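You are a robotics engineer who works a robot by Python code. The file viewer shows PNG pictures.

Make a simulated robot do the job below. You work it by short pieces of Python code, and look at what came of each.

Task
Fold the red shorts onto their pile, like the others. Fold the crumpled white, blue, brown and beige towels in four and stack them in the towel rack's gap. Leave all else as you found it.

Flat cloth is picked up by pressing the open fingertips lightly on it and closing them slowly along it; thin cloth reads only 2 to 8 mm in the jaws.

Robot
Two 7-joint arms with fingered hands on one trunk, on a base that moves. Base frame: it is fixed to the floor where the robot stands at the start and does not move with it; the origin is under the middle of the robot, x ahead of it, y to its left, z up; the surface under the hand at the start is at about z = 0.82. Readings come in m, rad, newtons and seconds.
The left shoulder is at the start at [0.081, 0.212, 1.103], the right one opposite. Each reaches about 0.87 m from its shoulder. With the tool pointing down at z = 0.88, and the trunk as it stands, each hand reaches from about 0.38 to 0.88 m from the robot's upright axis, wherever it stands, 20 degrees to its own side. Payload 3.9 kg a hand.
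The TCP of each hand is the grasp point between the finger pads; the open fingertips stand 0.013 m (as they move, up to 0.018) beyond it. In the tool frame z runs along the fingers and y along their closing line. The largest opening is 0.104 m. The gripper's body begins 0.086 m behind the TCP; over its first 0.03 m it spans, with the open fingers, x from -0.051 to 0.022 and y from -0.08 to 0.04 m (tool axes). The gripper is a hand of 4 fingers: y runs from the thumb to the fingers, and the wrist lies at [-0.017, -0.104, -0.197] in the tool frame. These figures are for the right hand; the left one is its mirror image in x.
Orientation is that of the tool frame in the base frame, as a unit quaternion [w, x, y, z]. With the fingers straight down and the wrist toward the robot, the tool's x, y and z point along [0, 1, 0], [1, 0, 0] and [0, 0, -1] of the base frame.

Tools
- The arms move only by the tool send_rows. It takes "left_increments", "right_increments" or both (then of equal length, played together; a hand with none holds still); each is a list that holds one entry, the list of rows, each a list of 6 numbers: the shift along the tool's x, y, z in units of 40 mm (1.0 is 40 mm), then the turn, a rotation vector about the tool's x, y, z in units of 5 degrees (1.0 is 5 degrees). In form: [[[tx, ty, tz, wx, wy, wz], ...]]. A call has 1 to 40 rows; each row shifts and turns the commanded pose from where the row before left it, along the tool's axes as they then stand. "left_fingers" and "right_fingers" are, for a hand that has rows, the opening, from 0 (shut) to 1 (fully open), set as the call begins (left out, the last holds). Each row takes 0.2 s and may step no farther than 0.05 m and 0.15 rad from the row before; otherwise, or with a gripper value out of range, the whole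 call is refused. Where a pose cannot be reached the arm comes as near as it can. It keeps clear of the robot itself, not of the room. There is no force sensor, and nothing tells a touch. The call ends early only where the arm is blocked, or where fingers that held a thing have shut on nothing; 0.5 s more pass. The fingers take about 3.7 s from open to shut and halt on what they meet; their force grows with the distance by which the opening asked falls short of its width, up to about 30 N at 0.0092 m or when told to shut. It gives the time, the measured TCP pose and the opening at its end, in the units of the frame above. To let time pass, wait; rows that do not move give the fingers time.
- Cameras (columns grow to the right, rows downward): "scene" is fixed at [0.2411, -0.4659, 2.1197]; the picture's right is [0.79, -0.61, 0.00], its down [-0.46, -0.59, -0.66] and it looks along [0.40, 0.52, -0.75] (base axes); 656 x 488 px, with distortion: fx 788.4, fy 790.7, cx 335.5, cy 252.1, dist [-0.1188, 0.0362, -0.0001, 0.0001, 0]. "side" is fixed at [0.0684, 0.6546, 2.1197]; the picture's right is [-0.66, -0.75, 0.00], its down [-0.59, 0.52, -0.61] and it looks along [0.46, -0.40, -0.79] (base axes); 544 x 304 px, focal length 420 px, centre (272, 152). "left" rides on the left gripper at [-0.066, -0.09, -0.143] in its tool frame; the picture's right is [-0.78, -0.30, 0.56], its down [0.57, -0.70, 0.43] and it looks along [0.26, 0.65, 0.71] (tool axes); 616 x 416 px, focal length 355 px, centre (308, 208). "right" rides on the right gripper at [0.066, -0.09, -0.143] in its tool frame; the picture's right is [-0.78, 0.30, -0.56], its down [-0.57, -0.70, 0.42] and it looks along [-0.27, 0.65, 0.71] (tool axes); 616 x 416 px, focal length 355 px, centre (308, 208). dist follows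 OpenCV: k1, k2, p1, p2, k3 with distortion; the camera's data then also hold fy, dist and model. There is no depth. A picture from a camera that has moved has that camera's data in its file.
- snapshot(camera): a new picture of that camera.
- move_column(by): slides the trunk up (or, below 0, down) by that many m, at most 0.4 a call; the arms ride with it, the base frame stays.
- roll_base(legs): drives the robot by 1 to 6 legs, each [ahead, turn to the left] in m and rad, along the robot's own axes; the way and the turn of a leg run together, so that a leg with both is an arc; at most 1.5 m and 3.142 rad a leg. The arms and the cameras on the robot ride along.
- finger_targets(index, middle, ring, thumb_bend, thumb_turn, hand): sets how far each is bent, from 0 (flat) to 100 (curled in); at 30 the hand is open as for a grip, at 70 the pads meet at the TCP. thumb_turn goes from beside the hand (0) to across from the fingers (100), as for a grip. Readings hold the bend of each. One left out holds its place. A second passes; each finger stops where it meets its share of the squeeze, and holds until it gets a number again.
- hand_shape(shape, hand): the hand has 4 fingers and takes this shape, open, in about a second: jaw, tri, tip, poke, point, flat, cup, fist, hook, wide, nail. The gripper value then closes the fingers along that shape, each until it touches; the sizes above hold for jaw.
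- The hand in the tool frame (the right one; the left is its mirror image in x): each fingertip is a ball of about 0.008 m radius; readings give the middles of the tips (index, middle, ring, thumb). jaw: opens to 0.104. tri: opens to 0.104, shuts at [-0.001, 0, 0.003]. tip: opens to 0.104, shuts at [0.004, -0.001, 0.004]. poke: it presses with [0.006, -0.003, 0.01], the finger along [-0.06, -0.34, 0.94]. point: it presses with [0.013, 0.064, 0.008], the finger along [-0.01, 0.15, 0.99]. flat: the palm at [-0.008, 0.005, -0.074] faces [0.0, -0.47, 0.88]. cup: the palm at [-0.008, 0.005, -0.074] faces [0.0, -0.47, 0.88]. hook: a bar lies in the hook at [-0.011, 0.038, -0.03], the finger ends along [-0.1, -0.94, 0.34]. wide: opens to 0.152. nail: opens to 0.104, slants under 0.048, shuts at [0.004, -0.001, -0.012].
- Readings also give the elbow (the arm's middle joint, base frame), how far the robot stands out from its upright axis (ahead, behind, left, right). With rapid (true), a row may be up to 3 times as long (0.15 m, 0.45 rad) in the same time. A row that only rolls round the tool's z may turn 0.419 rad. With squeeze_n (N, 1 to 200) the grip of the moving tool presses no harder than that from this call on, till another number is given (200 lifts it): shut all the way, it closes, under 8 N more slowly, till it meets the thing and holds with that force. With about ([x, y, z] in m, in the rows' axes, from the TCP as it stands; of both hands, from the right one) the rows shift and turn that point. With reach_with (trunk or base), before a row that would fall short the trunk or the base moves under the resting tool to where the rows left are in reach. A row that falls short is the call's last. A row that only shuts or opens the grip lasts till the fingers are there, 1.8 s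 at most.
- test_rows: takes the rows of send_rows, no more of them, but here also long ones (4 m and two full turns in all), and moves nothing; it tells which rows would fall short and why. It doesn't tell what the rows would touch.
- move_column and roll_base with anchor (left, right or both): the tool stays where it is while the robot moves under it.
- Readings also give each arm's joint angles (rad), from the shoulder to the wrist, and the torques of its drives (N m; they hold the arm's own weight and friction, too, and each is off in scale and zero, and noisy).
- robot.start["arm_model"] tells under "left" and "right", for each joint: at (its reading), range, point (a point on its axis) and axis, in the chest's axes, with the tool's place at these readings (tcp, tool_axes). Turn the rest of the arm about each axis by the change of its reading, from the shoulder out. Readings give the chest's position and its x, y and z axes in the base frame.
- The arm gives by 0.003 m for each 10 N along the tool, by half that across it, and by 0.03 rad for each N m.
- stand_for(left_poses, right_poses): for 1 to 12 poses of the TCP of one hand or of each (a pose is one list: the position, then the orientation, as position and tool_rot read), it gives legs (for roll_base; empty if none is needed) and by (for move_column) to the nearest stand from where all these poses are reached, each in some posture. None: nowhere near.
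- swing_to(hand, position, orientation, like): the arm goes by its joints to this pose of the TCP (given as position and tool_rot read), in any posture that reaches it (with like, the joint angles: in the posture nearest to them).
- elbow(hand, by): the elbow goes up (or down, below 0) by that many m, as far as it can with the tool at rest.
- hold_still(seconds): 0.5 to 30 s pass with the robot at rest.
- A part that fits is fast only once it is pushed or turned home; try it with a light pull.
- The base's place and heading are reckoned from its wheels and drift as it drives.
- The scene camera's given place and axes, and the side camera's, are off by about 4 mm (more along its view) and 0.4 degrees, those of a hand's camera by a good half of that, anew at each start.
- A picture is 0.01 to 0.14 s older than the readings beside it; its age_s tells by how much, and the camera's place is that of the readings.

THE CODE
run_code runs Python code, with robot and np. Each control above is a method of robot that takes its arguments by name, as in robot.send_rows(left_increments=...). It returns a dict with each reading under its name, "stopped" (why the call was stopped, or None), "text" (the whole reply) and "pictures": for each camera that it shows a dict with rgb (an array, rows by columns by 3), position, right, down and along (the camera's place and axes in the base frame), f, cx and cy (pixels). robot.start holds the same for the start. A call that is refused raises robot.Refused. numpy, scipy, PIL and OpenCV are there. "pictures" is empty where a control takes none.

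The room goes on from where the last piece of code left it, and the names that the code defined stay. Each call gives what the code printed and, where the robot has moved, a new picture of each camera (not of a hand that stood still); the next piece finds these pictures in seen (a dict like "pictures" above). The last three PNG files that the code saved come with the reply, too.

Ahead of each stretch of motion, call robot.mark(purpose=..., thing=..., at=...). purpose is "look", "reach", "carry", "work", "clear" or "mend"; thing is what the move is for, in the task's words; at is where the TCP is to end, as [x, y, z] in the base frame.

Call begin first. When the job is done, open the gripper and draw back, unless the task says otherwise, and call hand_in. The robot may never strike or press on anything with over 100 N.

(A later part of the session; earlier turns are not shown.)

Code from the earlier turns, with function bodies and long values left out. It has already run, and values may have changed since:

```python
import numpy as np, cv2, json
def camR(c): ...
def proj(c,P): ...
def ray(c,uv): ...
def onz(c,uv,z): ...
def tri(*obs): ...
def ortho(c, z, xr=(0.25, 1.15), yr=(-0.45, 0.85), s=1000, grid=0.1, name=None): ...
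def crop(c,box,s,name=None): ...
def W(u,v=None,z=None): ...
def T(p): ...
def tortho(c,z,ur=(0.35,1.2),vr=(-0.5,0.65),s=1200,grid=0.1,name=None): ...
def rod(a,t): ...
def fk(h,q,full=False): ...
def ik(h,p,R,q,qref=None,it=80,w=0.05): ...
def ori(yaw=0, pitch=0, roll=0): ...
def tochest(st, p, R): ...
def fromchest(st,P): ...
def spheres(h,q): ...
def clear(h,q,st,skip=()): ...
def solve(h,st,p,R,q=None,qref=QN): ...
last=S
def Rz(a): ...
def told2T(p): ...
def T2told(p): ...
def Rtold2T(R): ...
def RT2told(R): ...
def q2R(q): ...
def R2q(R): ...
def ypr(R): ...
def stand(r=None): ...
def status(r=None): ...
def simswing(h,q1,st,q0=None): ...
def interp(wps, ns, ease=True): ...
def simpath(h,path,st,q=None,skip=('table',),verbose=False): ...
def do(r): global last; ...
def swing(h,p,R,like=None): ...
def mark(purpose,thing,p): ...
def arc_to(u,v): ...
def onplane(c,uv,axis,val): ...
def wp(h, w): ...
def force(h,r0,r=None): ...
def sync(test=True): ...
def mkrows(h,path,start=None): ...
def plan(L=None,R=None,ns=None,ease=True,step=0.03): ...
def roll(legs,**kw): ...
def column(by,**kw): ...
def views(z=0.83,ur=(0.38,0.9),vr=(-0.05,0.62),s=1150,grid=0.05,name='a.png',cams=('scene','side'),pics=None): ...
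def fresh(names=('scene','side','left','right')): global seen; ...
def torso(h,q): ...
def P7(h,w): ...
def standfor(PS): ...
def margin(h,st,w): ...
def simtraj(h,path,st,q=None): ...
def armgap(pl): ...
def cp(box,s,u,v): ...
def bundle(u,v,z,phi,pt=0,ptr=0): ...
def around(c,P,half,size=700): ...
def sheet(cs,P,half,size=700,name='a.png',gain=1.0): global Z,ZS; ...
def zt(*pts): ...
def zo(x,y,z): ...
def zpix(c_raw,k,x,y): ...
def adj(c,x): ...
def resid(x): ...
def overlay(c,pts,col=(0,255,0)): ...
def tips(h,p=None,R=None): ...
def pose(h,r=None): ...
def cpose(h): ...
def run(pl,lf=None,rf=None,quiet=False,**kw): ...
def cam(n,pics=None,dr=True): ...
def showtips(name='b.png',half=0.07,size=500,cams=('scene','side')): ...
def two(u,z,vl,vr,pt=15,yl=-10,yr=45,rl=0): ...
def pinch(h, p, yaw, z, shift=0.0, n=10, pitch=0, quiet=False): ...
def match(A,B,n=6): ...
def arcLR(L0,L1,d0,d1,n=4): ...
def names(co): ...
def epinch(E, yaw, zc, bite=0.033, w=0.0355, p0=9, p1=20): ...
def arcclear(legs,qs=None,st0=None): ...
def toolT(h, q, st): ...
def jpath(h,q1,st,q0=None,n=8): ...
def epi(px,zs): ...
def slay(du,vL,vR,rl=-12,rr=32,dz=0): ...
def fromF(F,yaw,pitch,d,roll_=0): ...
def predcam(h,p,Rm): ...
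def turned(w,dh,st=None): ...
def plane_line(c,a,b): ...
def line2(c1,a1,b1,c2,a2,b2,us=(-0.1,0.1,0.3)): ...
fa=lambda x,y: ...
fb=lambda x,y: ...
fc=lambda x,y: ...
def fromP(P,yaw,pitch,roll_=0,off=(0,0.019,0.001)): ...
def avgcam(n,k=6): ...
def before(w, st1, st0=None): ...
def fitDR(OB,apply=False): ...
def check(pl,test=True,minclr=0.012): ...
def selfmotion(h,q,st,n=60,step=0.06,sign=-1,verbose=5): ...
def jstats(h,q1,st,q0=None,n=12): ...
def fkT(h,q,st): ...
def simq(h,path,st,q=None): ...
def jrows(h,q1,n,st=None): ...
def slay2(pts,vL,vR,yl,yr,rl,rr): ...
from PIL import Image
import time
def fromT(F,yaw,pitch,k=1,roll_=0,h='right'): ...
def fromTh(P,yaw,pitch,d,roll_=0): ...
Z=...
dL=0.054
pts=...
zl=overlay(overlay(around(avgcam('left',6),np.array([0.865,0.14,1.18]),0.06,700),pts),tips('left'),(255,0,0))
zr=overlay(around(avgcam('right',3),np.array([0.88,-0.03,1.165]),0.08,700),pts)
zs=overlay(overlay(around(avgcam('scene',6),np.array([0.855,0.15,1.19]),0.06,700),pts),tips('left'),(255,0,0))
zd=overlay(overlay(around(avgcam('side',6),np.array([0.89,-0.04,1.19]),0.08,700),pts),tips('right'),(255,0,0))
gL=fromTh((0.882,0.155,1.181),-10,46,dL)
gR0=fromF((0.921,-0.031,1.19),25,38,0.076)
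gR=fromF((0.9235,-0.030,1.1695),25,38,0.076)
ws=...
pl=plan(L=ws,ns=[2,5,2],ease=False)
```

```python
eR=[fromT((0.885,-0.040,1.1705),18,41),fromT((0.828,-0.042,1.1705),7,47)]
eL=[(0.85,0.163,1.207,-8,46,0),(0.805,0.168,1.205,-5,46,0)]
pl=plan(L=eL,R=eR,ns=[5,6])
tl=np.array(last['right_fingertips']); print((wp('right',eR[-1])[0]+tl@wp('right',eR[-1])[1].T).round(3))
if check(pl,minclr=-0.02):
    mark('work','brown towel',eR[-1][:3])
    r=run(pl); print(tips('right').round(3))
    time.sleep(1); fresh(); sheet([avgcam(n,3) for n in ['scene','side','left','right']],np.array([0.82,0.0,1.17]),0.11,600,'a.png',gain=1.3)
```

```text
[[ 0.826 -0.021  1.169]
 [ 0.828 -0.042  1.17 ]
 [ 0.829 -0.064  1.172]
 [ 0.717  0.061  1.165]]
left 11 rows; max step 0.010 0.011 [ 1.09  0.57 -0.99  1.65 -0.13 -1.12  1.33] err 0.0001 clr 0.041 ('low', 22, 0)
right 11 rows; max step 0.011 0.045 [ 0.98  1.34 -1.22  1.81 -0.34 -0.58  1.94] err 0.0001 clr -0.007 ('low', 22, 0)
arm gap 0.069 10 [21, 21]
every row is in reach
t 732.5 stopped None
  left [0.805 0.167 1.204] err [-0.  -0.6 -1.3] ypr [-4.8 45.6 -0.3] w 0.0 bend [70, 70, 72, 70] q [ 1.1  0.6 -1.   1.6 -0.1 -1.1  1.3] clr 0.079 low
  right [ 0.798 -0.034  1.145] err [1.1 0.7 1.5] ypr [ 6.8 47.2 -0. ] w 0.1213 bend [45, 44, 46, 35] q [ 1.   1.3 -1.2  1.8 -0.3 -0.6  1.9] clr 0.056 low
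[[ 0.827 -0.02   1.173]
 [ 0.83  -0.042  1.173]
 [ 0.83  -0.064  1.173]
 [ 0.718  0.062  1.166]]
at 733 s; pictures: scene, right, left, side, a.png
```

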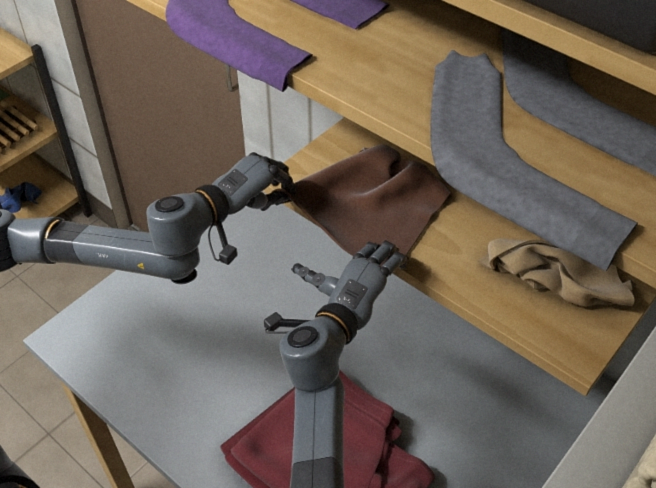

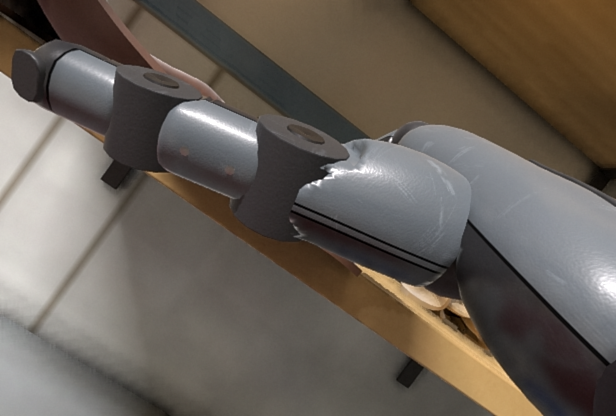

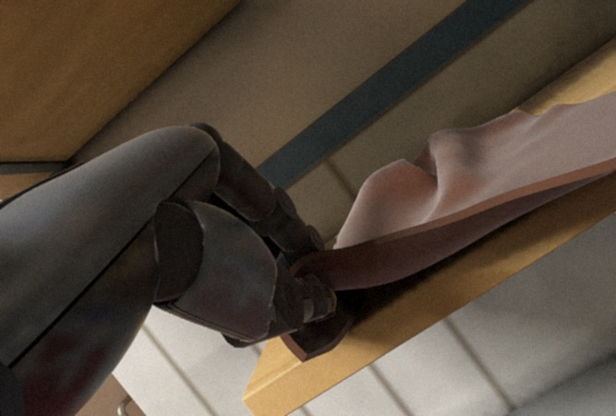

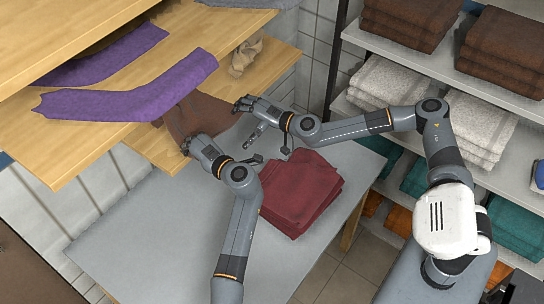

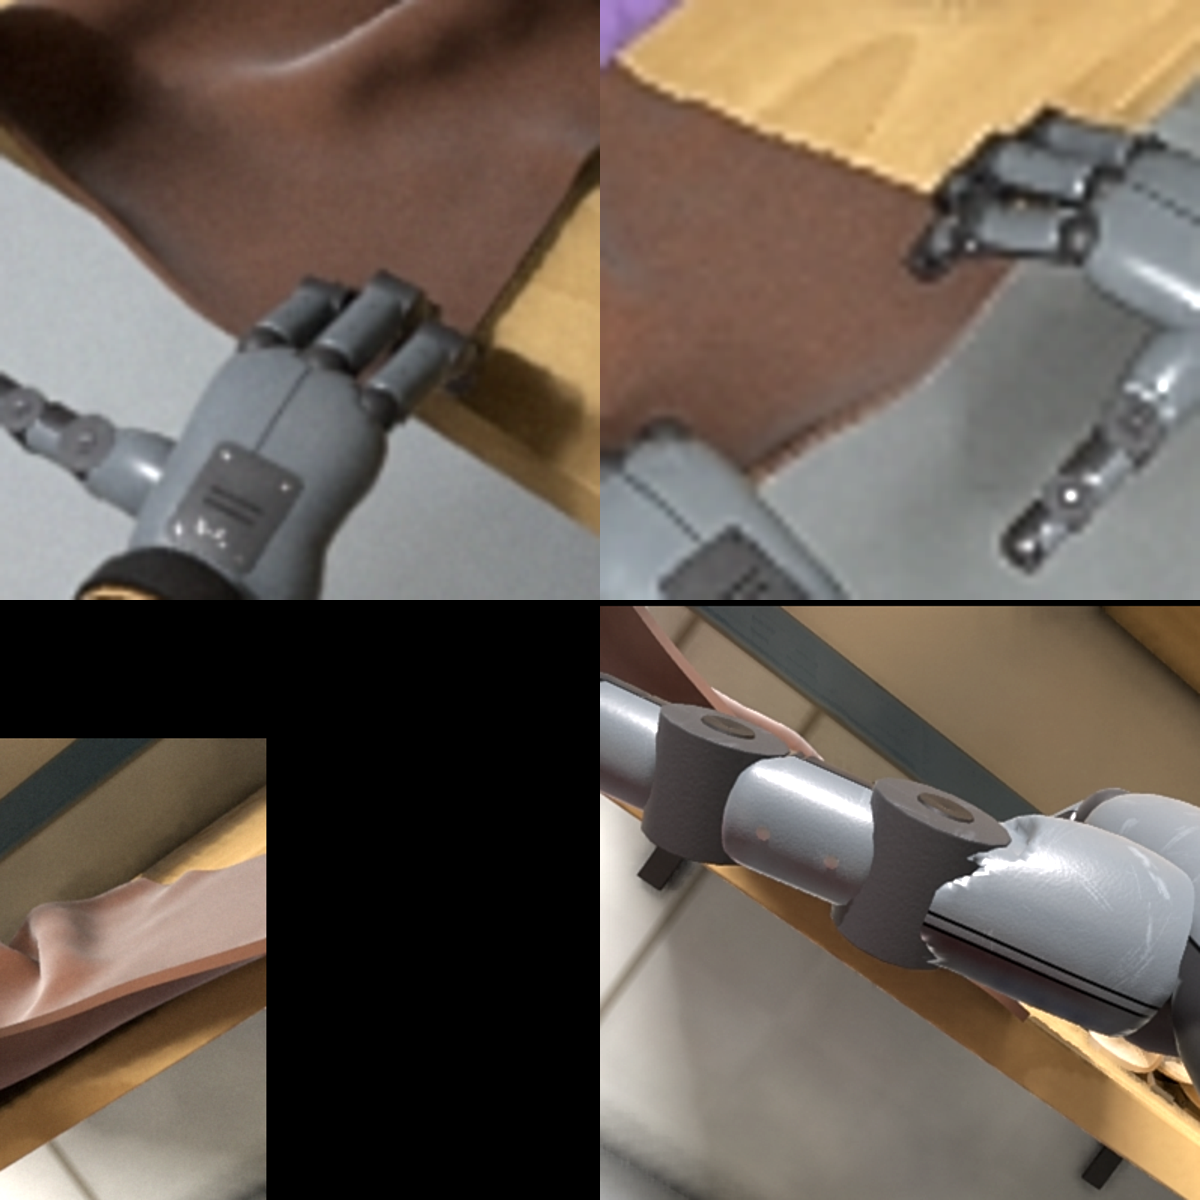

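```python
mark('reach','brown towel',(0.82,-0.034,1.18))
r=do(robot.finger_targets(index=46,middle=46,ring=46,thumb_bend=45,thumb_turn=100,hand='right')); print(r['right_bend'],tips('right').round(3))
time.sleep(1.2); fresh(); sheet([avgcam(n,3) for n in ['scene','side','left','right']],np.array([0.82,-0.03,1.165]),0.08,600,'a.png',gain=1.3)
```

```text
[45.0, 44.0, 46.0, 44.0, 47.0] [[ 0.828 -0.02   1.173]
 [ 0.83  -0.042  1.173]
 [ 0.831 -0.064  1.173]
 [ 0.75   0.031  1.131]]
at 734 s; pictures: scene, right, side, a.png
```

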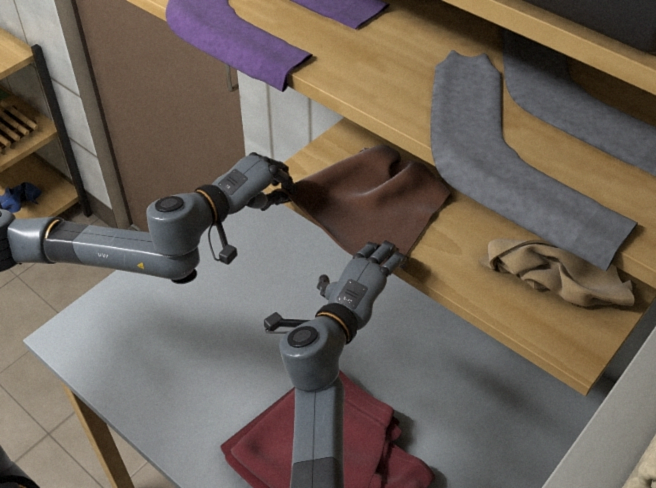

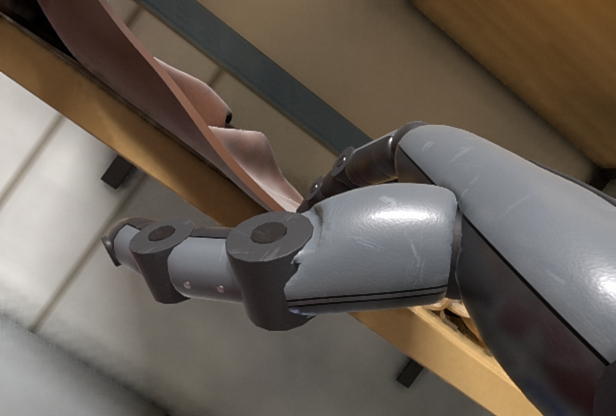

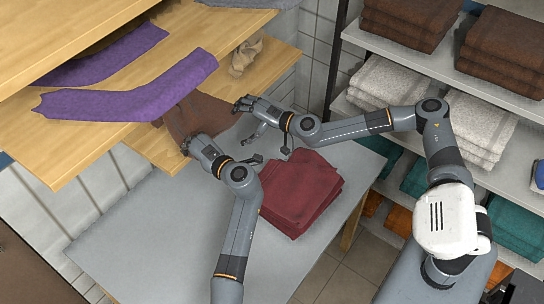

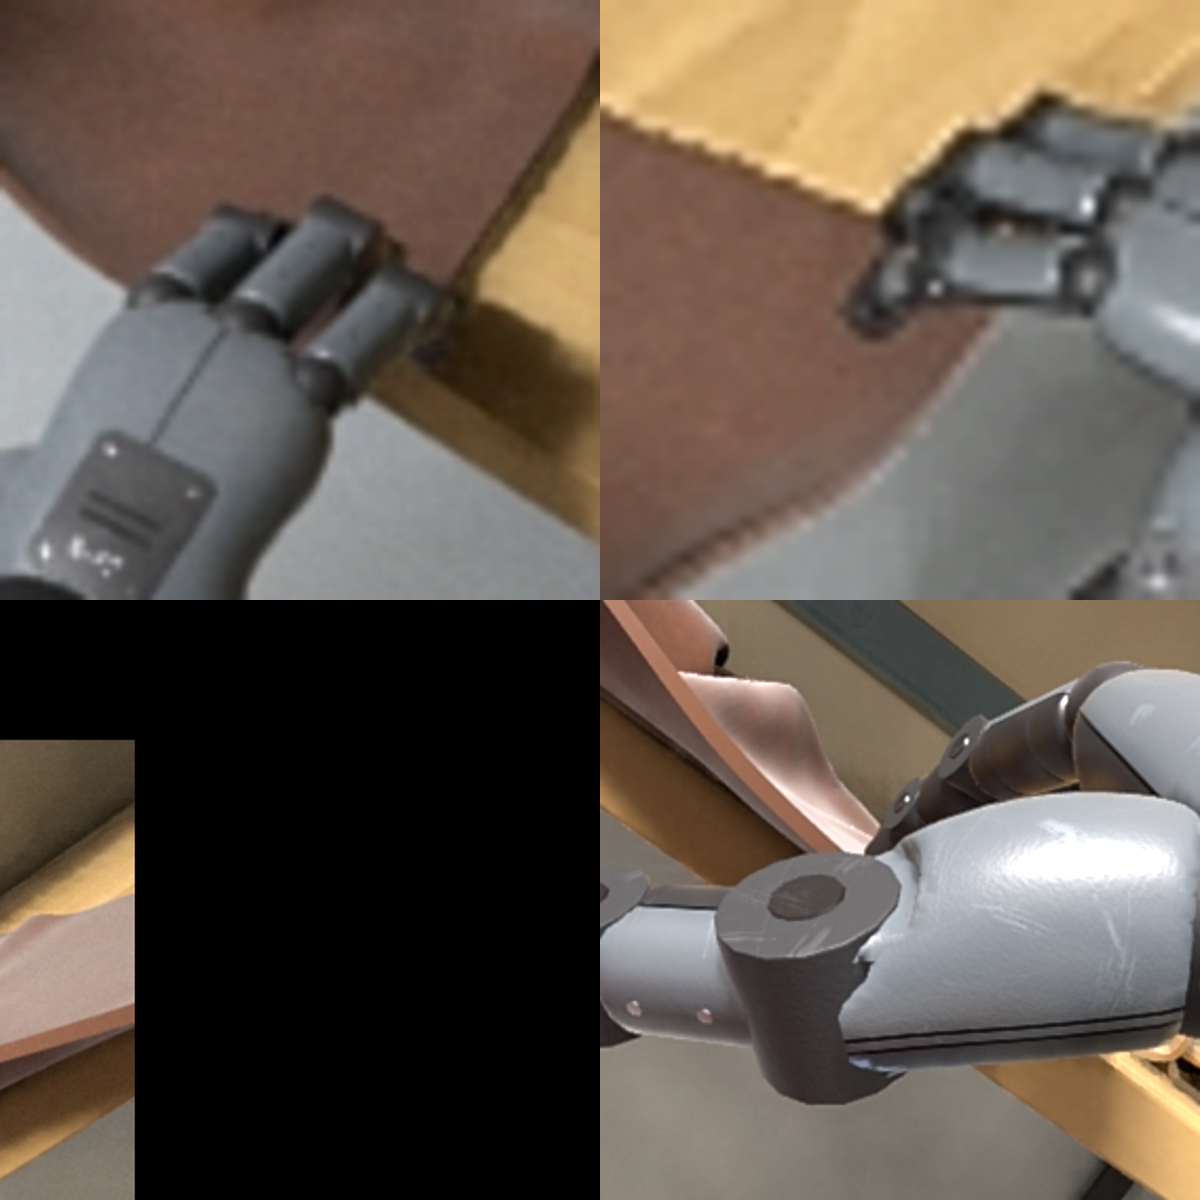

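```python
r=do(robot.hold_still(seconds=1.5)); print(r['right_bend'],r['right_width'],tips('right').round(3))
fresh(); sheet([avgcam(n,3) for n in ['scene','side','left','right']],np.array([0.82,-0.03,1.165]),0.08,600,'a.png',gain=1.3)
print('edge side cam',zo(1000,315,1.163),zo(880,465,1.17))
```

```text
[45.0, 44.0, 46.0, 46.0, 98.0] 0.0675 [[ 0.828 -0.02   1.173]
 [ 0.83  -0.042  1.173]
 [ 0.831 -0.064  1.173]
 [ 0.773 -0.035  1.113]]
edge side cam [ 0.804 -0.044  1.163] [0.791 0.019 1.17 ]
at 735 s; pictures: scene, right, side, a.png
```

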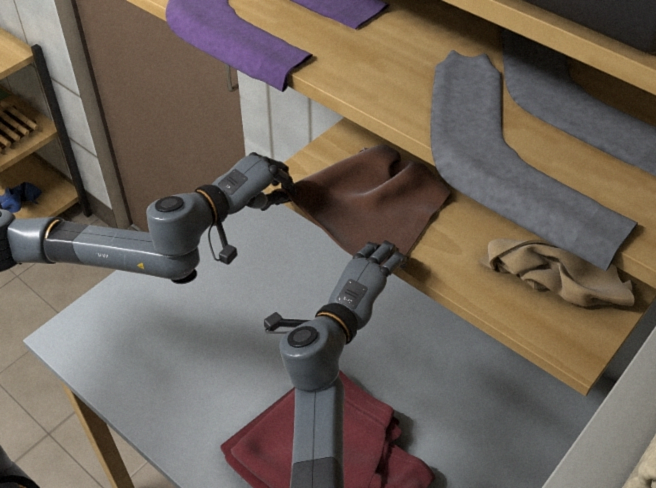

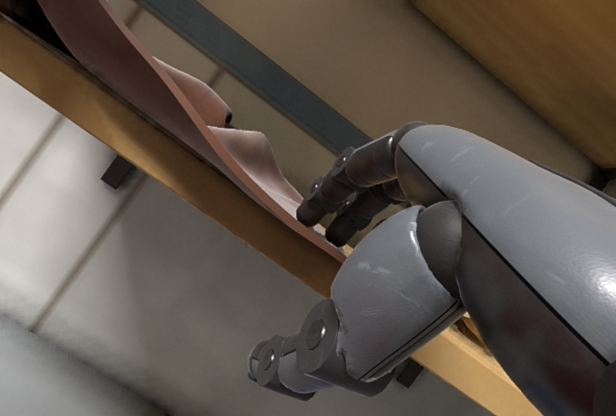

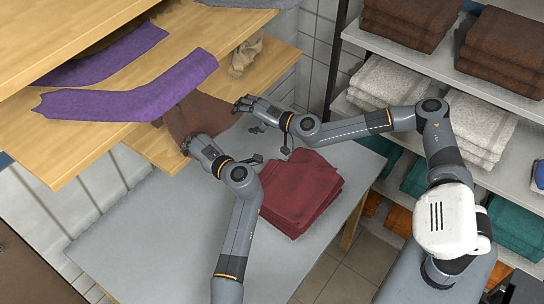

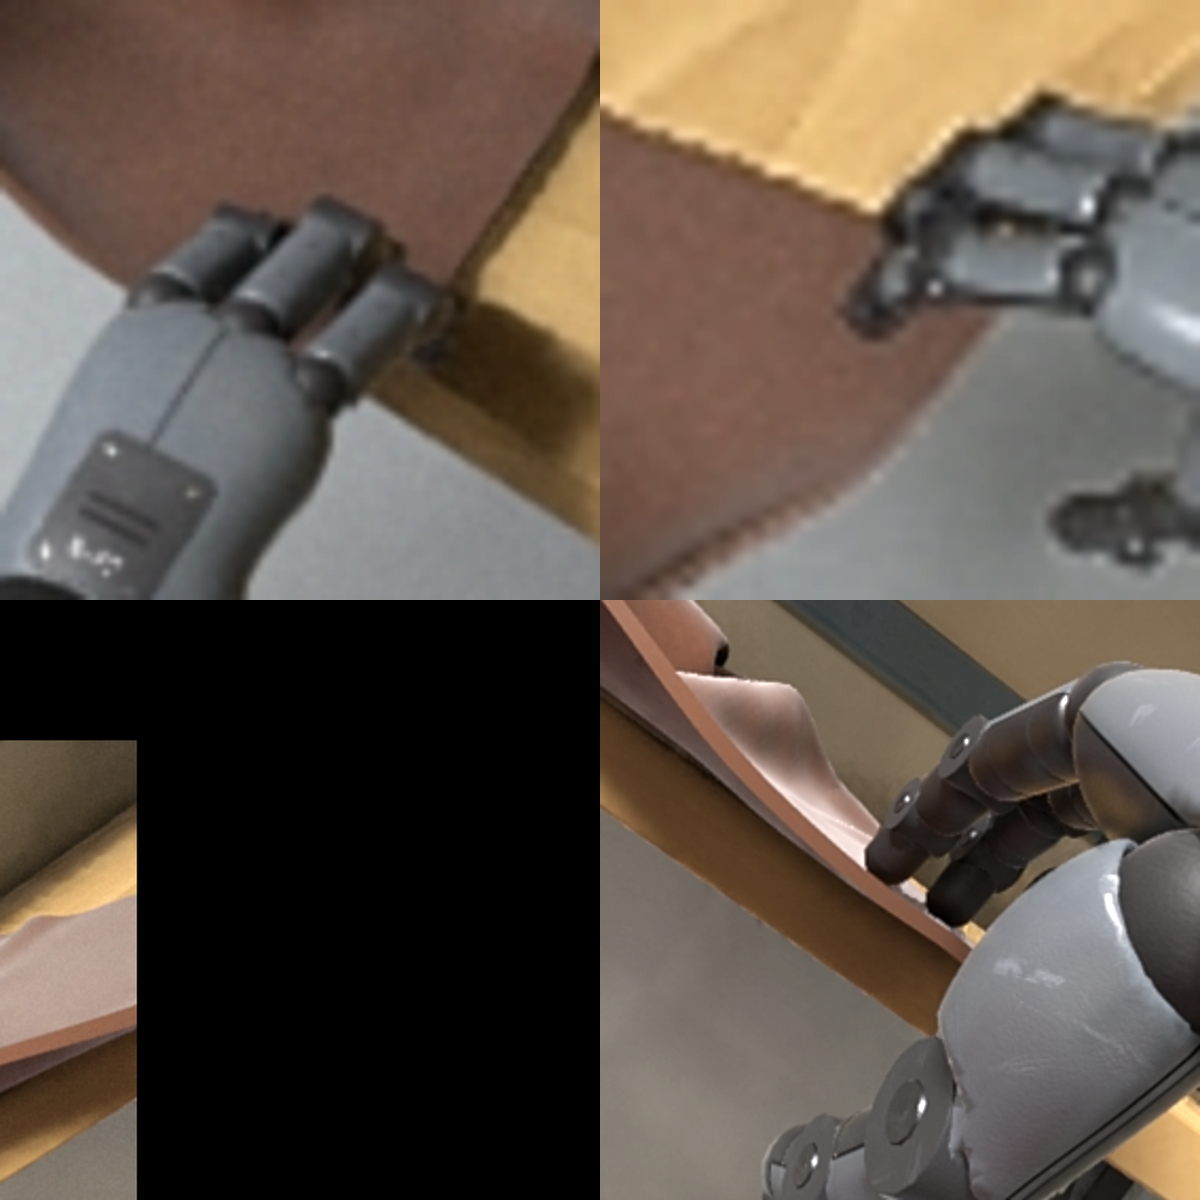

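```python
ws=[fromTh((0.794,-0.033,1.138),8,48,0.068),fromTh((0.809,-0.032,1.163),9,48,0.051),fromTh((0.821,-0.031,1.177),10,48,0.034),fromTh((0.825,-0.031,1.182),10,47,0.018),fromTh((0.825,-0.031,1.183),10,47,0.018)]
pl=plan(R=ws,ns=[3,3,3,3,2],ease=False)
if check(pl):
    r=run(pl,rf=0); print(tips('right').round(3))
    time.sleep(0.5); fresh(); sheet([avgcam(n,3) for n in ['scene','side','left','right']],np.array([0.825,-0.03,1.18]),0.08,600,'a.png',gain=1.3)
```

```text
right 14 rows; max step 0.010 0.009 [ 1.14  1.31 -1.26  1.7  -0.2  -0.46  1.85] err 0.0002 clr 0.055 ('low', 22, 8)
arm gap 0.062 5 [21, 21]
every row is in reach
t 738.6 stopped None
  right [ 0.83 -0.03  1.19] err [ 0.8  0.2 -1. ] ypr [10.2 46.9 -0.2] w 0.0 bend [69, 70, 72, 70] q [ 1.1  1.3 -1.2  1.7 -0.2 -0.5  1.8] clr 0.057 low
[[ 0.835 -0.022  1.19 ]
 [ 0.839 -0.039  1.189]
 [ 0.835 -0.058  1.191]
 [ 0.827 -0.03   1.18 ]]
at 739 s; pictures: scene, right, side, a.png
```

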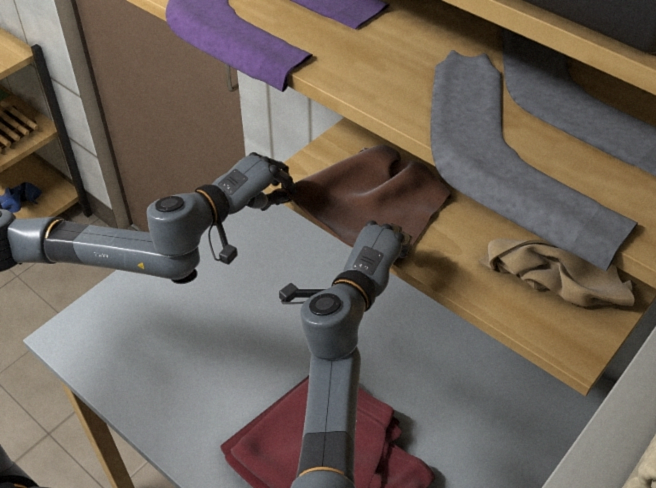

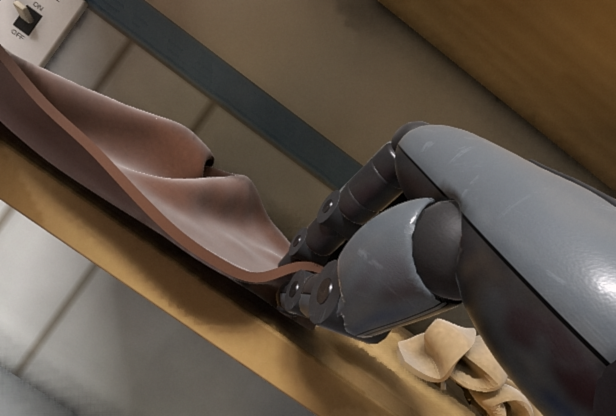

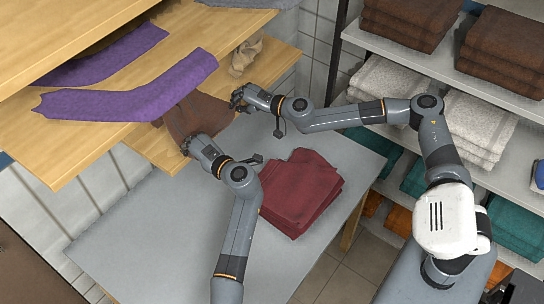

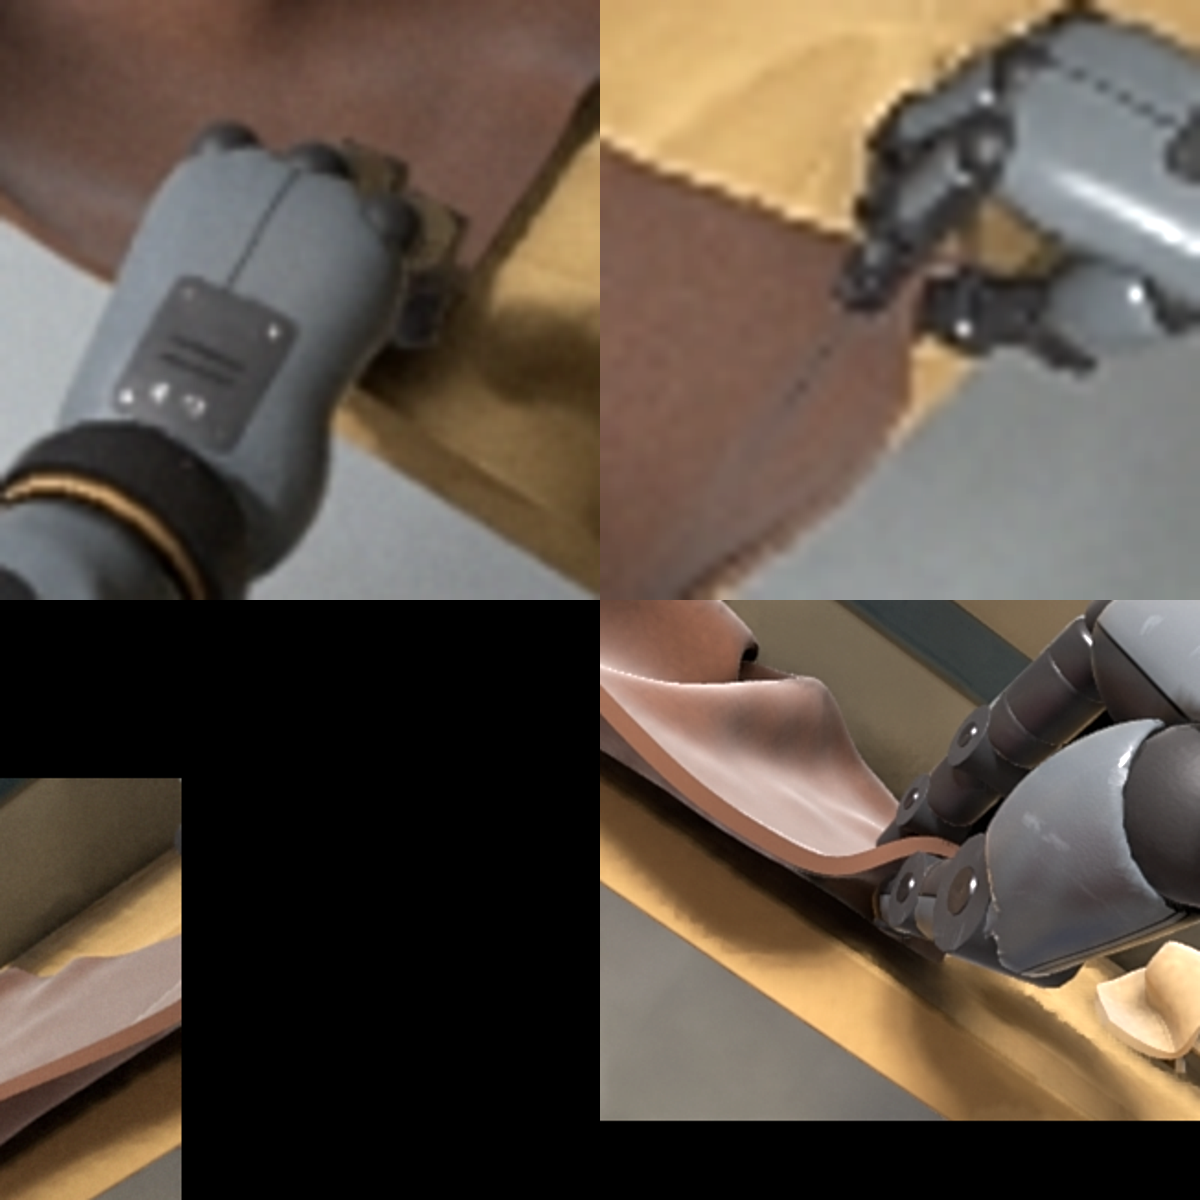

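```python
st=stand(); legs=[(-0.127,0)]
print(arcclear(legs))
s1=(st[0]-0.127,st[1],st[2],st[3])
wl=(0.63,0.395,1.19,-5,22,0); wr=(0.63,0.180,1.19,6,22,0)
for h,w in (('left',wl),('right',wr)):
    q=np.array(last[h+'_joint angles']); path=interp([fkT(h,q,s1),wp(h,w)],[10],False); print(h,simpath(h,path,s1,q))
mark('carry','brown towel',wr[:3])
r=roll(legs)
pl=plan(L=[(0.645,0.26,1.215,-5,36,0),wl],R=[(0.65,0.052,1.21,8,36,0),wr],ns=[6,7])
if check(pl):
    r=run(pl)
time.sleep(2.5); fresh(); sheet([avgcam(n,3) for n in ['scene','side','left','right']],np.array([0.63,0.29,1.07]),0.2,650,'a.png',gain=1.3)
```

```text
({'left': (0.084, 'low', 22, 0), 'right': (0.062, 'low', 22, 0)}, array([-0.048,  0.188, -0.26 ,  1.247]))
left (array([ 0.904,  1.194, -0.687,  1.989,  0.717, -1.103,  0.95 ]), np.float64(0.0), (np.float64(0.17), 'sock', 19, 0))
right (array([ 1.636,  0.918, -1.462,  1.855,  0.714, -1.116,  1.483]), np.float64(0.0), (np.float64(0.155), 'rack2', 5, 0))
t 740.7 stopped None stand [-0.047  0.188 -0.102  1.247] out [0.78, 0.24, 0.38, 0.53]
  left [0.679 0.17  1.202] ypr [-4.6 45.5 -0.3] w 0.0 bend [70.0, 70.0, 72.0, 70.0, 100.0] q [ 1.11  0.59 -1.    1.63 -0.1  -1.1   1.34] clr (np.float64(0.169), 'sock', 19)
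  right [ 0.704 -0.028  1.188] ypr [10.4 46.8 -0.1] w 0.0 bend [69.0, 70.0, 72.0, 70.0, 100.0] q [ 1.12  1.31 -1.25  1.7  -0.19 -0.46  1.83] clr (np.float64(0.15), 'rack2', 5)
left 13 rows; max step 0.024 0.043 [ 0.89  1.16 -0.66  1.99  0.7  -1.12  0.93] err 0.0 clr 0.166 ('sock', 19, 4)
right 13 rows; max step 0.023 0.043 [ 1.63  0.92 -1.46  1.86  0.71 -1.12  1.48] err 0.0 clr 0.151 ('rack2', 5, 0)
arm gap 0.054 12 [21, 21]
every row is in reach
t 744.1 stopped None
  left [0.629 0.393 1.19 ] err [-0.8 -2.   0.4] ypr [-4.9 22.2 -0.2] w 0.0 bend [70, 70, 72, 70] q [ 0.9  1.2 -0.7  2.   0.7 -1.1  0.9] clr 0.178 sock
  right [0.629 0.183 1.19 ] err [-1.3  3.4 -0.3] ypr [ 6.3 22.  -0. ] w 0.0 bend [68, 71, 72, 70] q [ 1.6  0.9 -1.4  1.9  0.7 -1.1  1.5] clr 0.184 sock
at 748 s; pictures: scene, right, left, side, a.png
```

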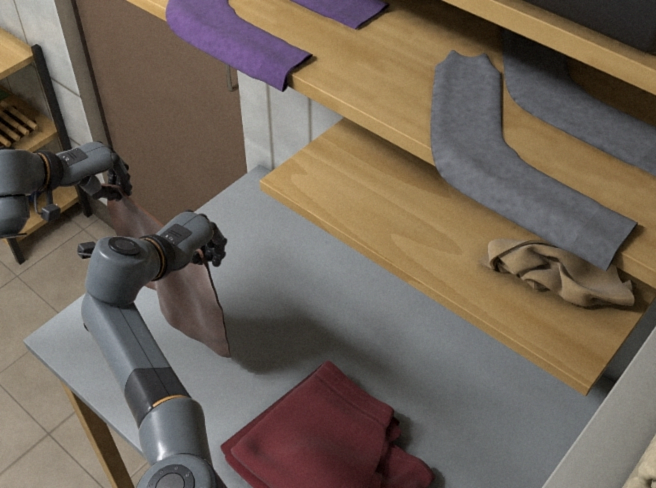

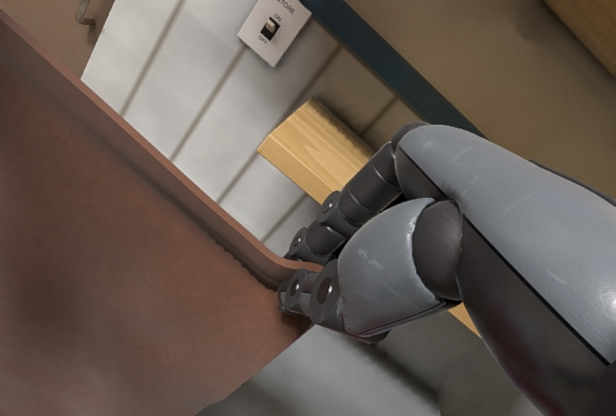

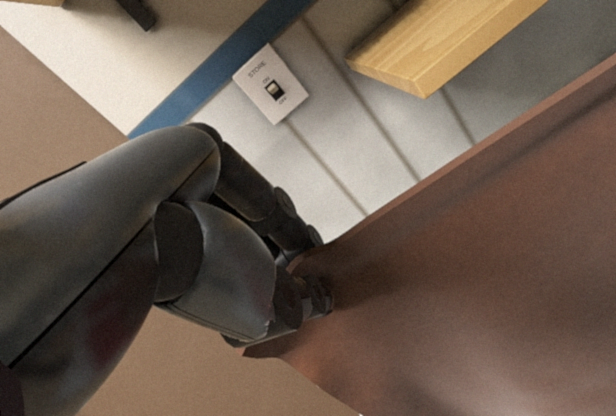

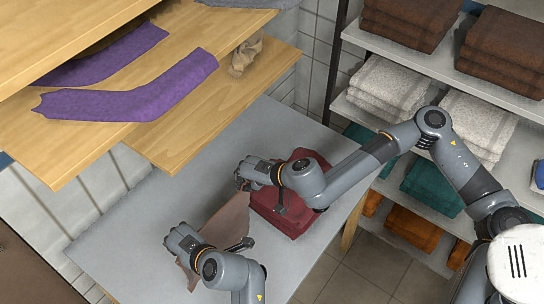

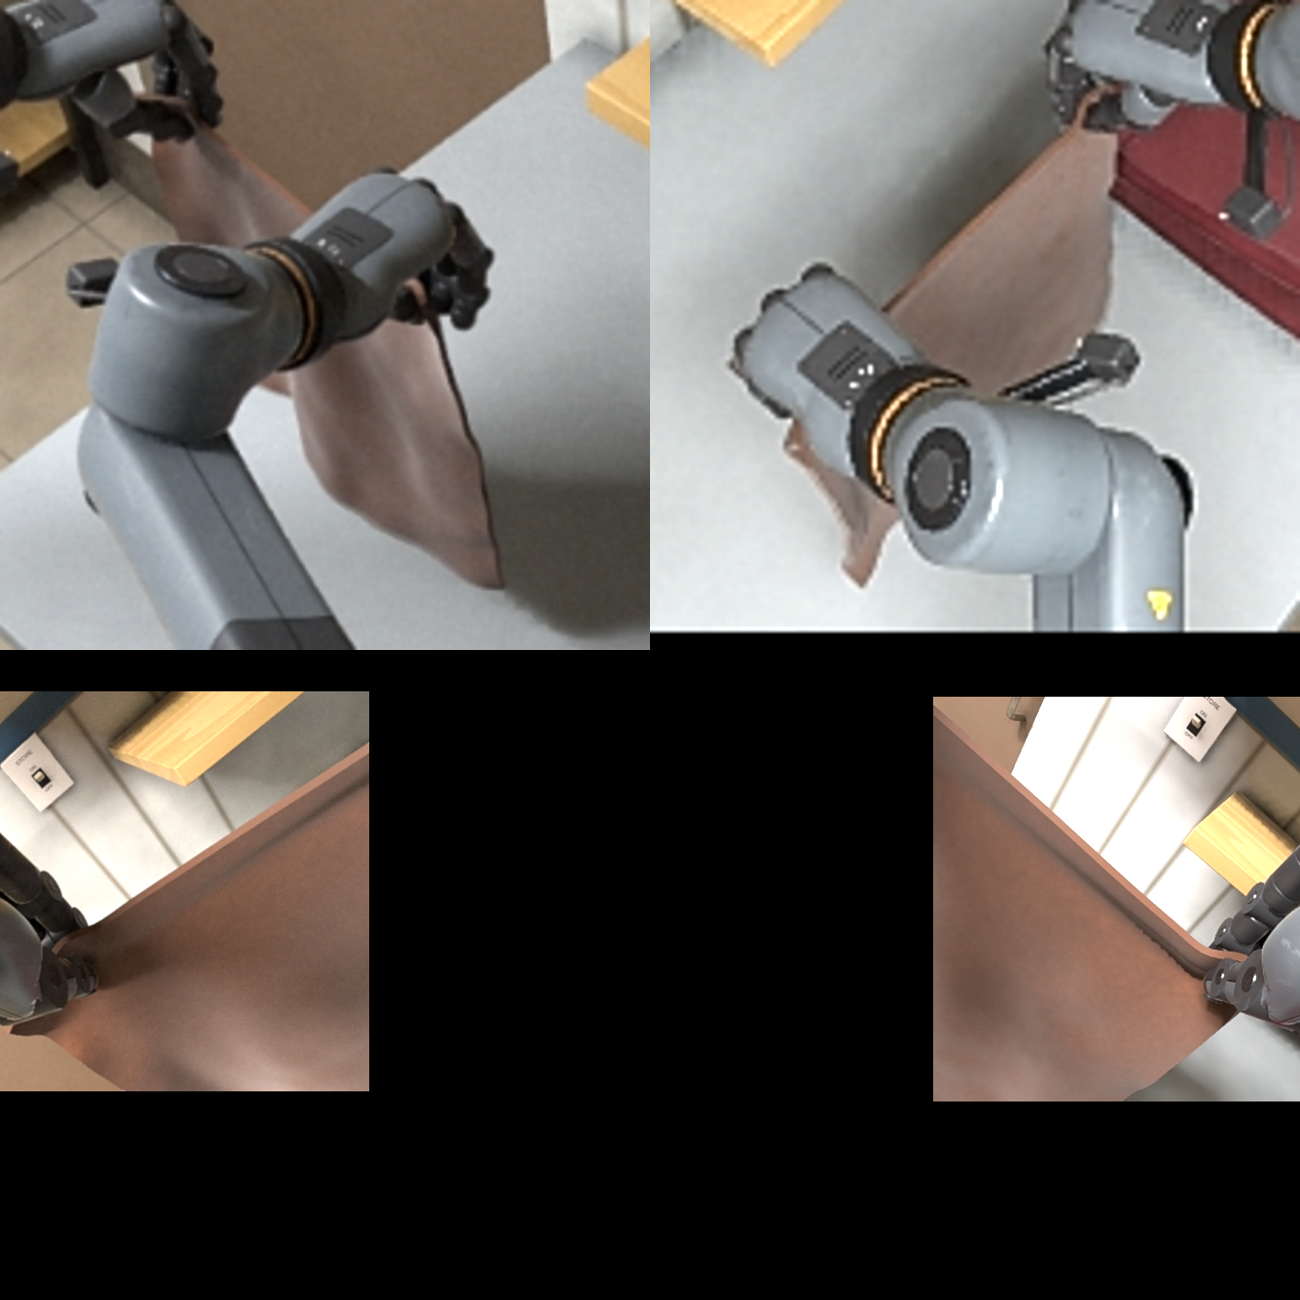

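```python
print('BR scene',[onplane(Z[0],(500,587),0,u).round(3).tolist() for u in (0.61,0.62,0.63,0.64,0.65)])
print('BR scene v',[onplane(Z[0],(500,587),1,v).round(3).tolist() for v in (0.15,0.16,0.17,0.18)])
print('BL side',[onplane(Z[1],(862-650,585),0,u).round(3).tolist() for u in (0.60,0.61,0.62,0.63,0.64)])
print('BL side v',[onplane(Z[1],(862-650,585),1,v).round(3).tolist() for v in (0.41,0.42,0.43,0.44)])
print('TL corner',zt((787,448),(8,1030)))
print('right edge'); match([(440,345),(478,460),(500,587)],[(1117,140),(1112,250),(1105,335),(1090,370)],3)
print(last['left_torques'] if 'left_torques' in last else [k for k in last if 'torq' in k])
```

```text
BR scene [[0.61, 0.135, 0.962], [0.62, 0.149, 0.938], [0.63, 0.162, 0.913], [0.64, 0.176, 0.889], [0.65, 0.189, 0.864]]
BR scene v [[0.621, 0.15, 0.935], [0.628, 0.16, 0.917], [0.636, 0.17, 0.899], [0.643, 0.18, 0.881]]
BL side [[0.6, 0.439, 1.011], [0.61, 0.435, 0.983], [0.62, 0.43, 0.955], [0.63, 0.425, 0.927], [0.64, 0.421, 0.899]]
BL side v [[0.663, 0.41, 0.836], [0.641, 0.42, 0.895], [0.62, 0.43, 0.955], [0.599, 0.44, 1.015]]
TL corner (array([0.616, 0.44 , 1.19 ]), array([0.001, 0.001]))
right edge
[440. 345.] [1117.  140.] (array([0.618, 0.17 , 1.153]), array([0.006, 0.006]))
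[459. 402.] [1116.  154.] (array([0.622, 0.16 , 1.112]), array([0., 0.]))
[478. 460.] [1114.  195.] (array([0.628, 0.159, 1.053]), array([0., 0.]))
[478. 460.] [1114.  195.] (array([0.628, 0.159, 1.053]), array([0., 0.]))
[489. 524.] [1112.  250.] (array([0.631, 0.163, 0.982]), array([0., 0.]))
[500. 587.] [1107.  307.] (array([0.635, 0.168, 0.902]), array([0., 0.]))
['left_joint torques', 'right_joint torques']
at 748 s; pictures: none, as the robot has not moved
```

```python
vL,vR=0.392,0.187
pts=[(0.640,1.125,8),(0.620,1.097,4),(0.560,1.064,2),(0.465,0.984,5),(0.413,0.936,8)]
Lw=[(u,vL,z,-5,p,-3) for u,z,p in pts]; Rw=[(u,vR,z,6,p,4) for u,z,p in pts]
pl=plan(L=Lw,R=Rw,ns=[4,2,4,6,4]); ok=check(pl)
pts2=[(0.46,0.950,6),(0.525,0.918,0),(0.586,0.856,-7)]
for h,v,y,rl in (('left',vL,-5,-3),('right',vR,6,4)):
    q=simpath(h,pl[h],stand())[0]; path=interp([pl[h][-1]]+[wp(h,(u,v,z,y,p,rl)) for u,z,p in pts2],[3,4,5],True); print(h,simpath(h,path,stand(),q))
```

```text
left 20 rows; max step 0.022 0.074 [ 0.11  1.39 -0.77  2.43  0.16 -0.93  1.35] err 0.0 clr 0.187 ('sock', 18, 0)
right 20 rows; max step 0.022 0.075 [ 1.21  0.9  -1.74  2.29  0.22 -1.3   1.93] err 0.0 clr 0.136 ('low', 19, 3)
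arm gap 0.053 9 [21, 21]
every row is in reach
left (array([ 0.705,  0.907, -0.995,  1.615,  0.752, -0.961,  0.854]), np.float64(0.0), (np.float64(0.29), 'low', 18, 11))
right (array([ 1.29 ,  0.597, -1.687,  1.466,  0.852, -0.838,  1.439]), np.float64(0.0), (np.float64(0.228), 'rack2', 5, 0))
at 748 s; pictures: scene, side
```

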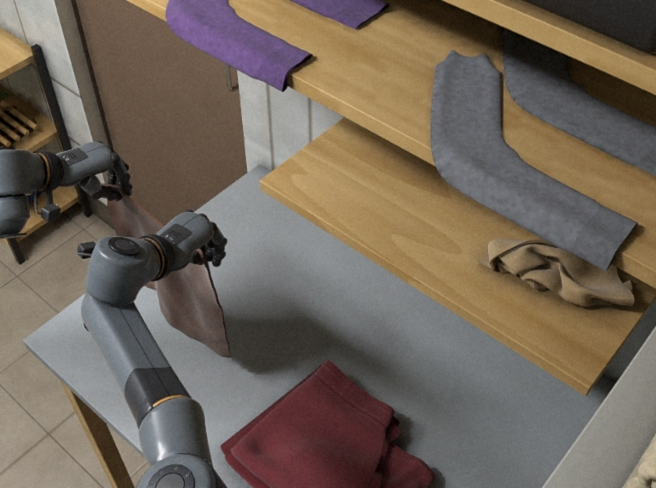

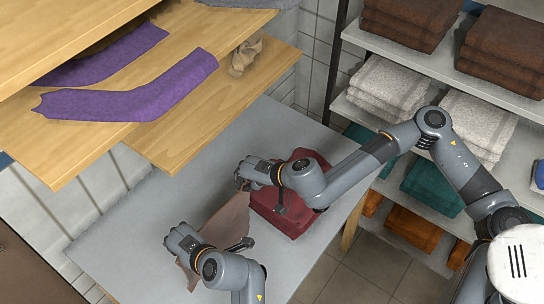

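```python
mark('work','brown towel',Rw[-1][:3])
r=run(pl)
time.sleep(2); fresh()
views(z=0.826,ur=(0.36,0.72),vr=(0.08,0.52),s=1500,grid=0.05)
sheet([avgcam(n,3) for n in ['scene','side','left','right']],np.array([0.52,0.29,0.85]),0.2,600,'b.png',gain=1.3)
```

```text
t 752.9 stopped None
  left [0.412 0.392 0.936] err [-0.8 -0.   0. ] ypr [-5.   7.8 -3. ] w 0.0 bend [70, 71, 72, 70] q [ 0.1  1.4 -0.7  2.4  0.2 -0.9  1.3] clr 0.398 low
  right [0.413 0.188 0.936] err [ 0.1  0.8 -0.2] ypr [6.2 7.8 4.1] w 0.0 bend [68, 71, 72, 70] q [ 1.2  0.9 -1.7  2.3  0.2 -1.3  1.9] clr 0.228 rack2
at 753 s; pictures: scene, right, left, side, a.png, b.png
```

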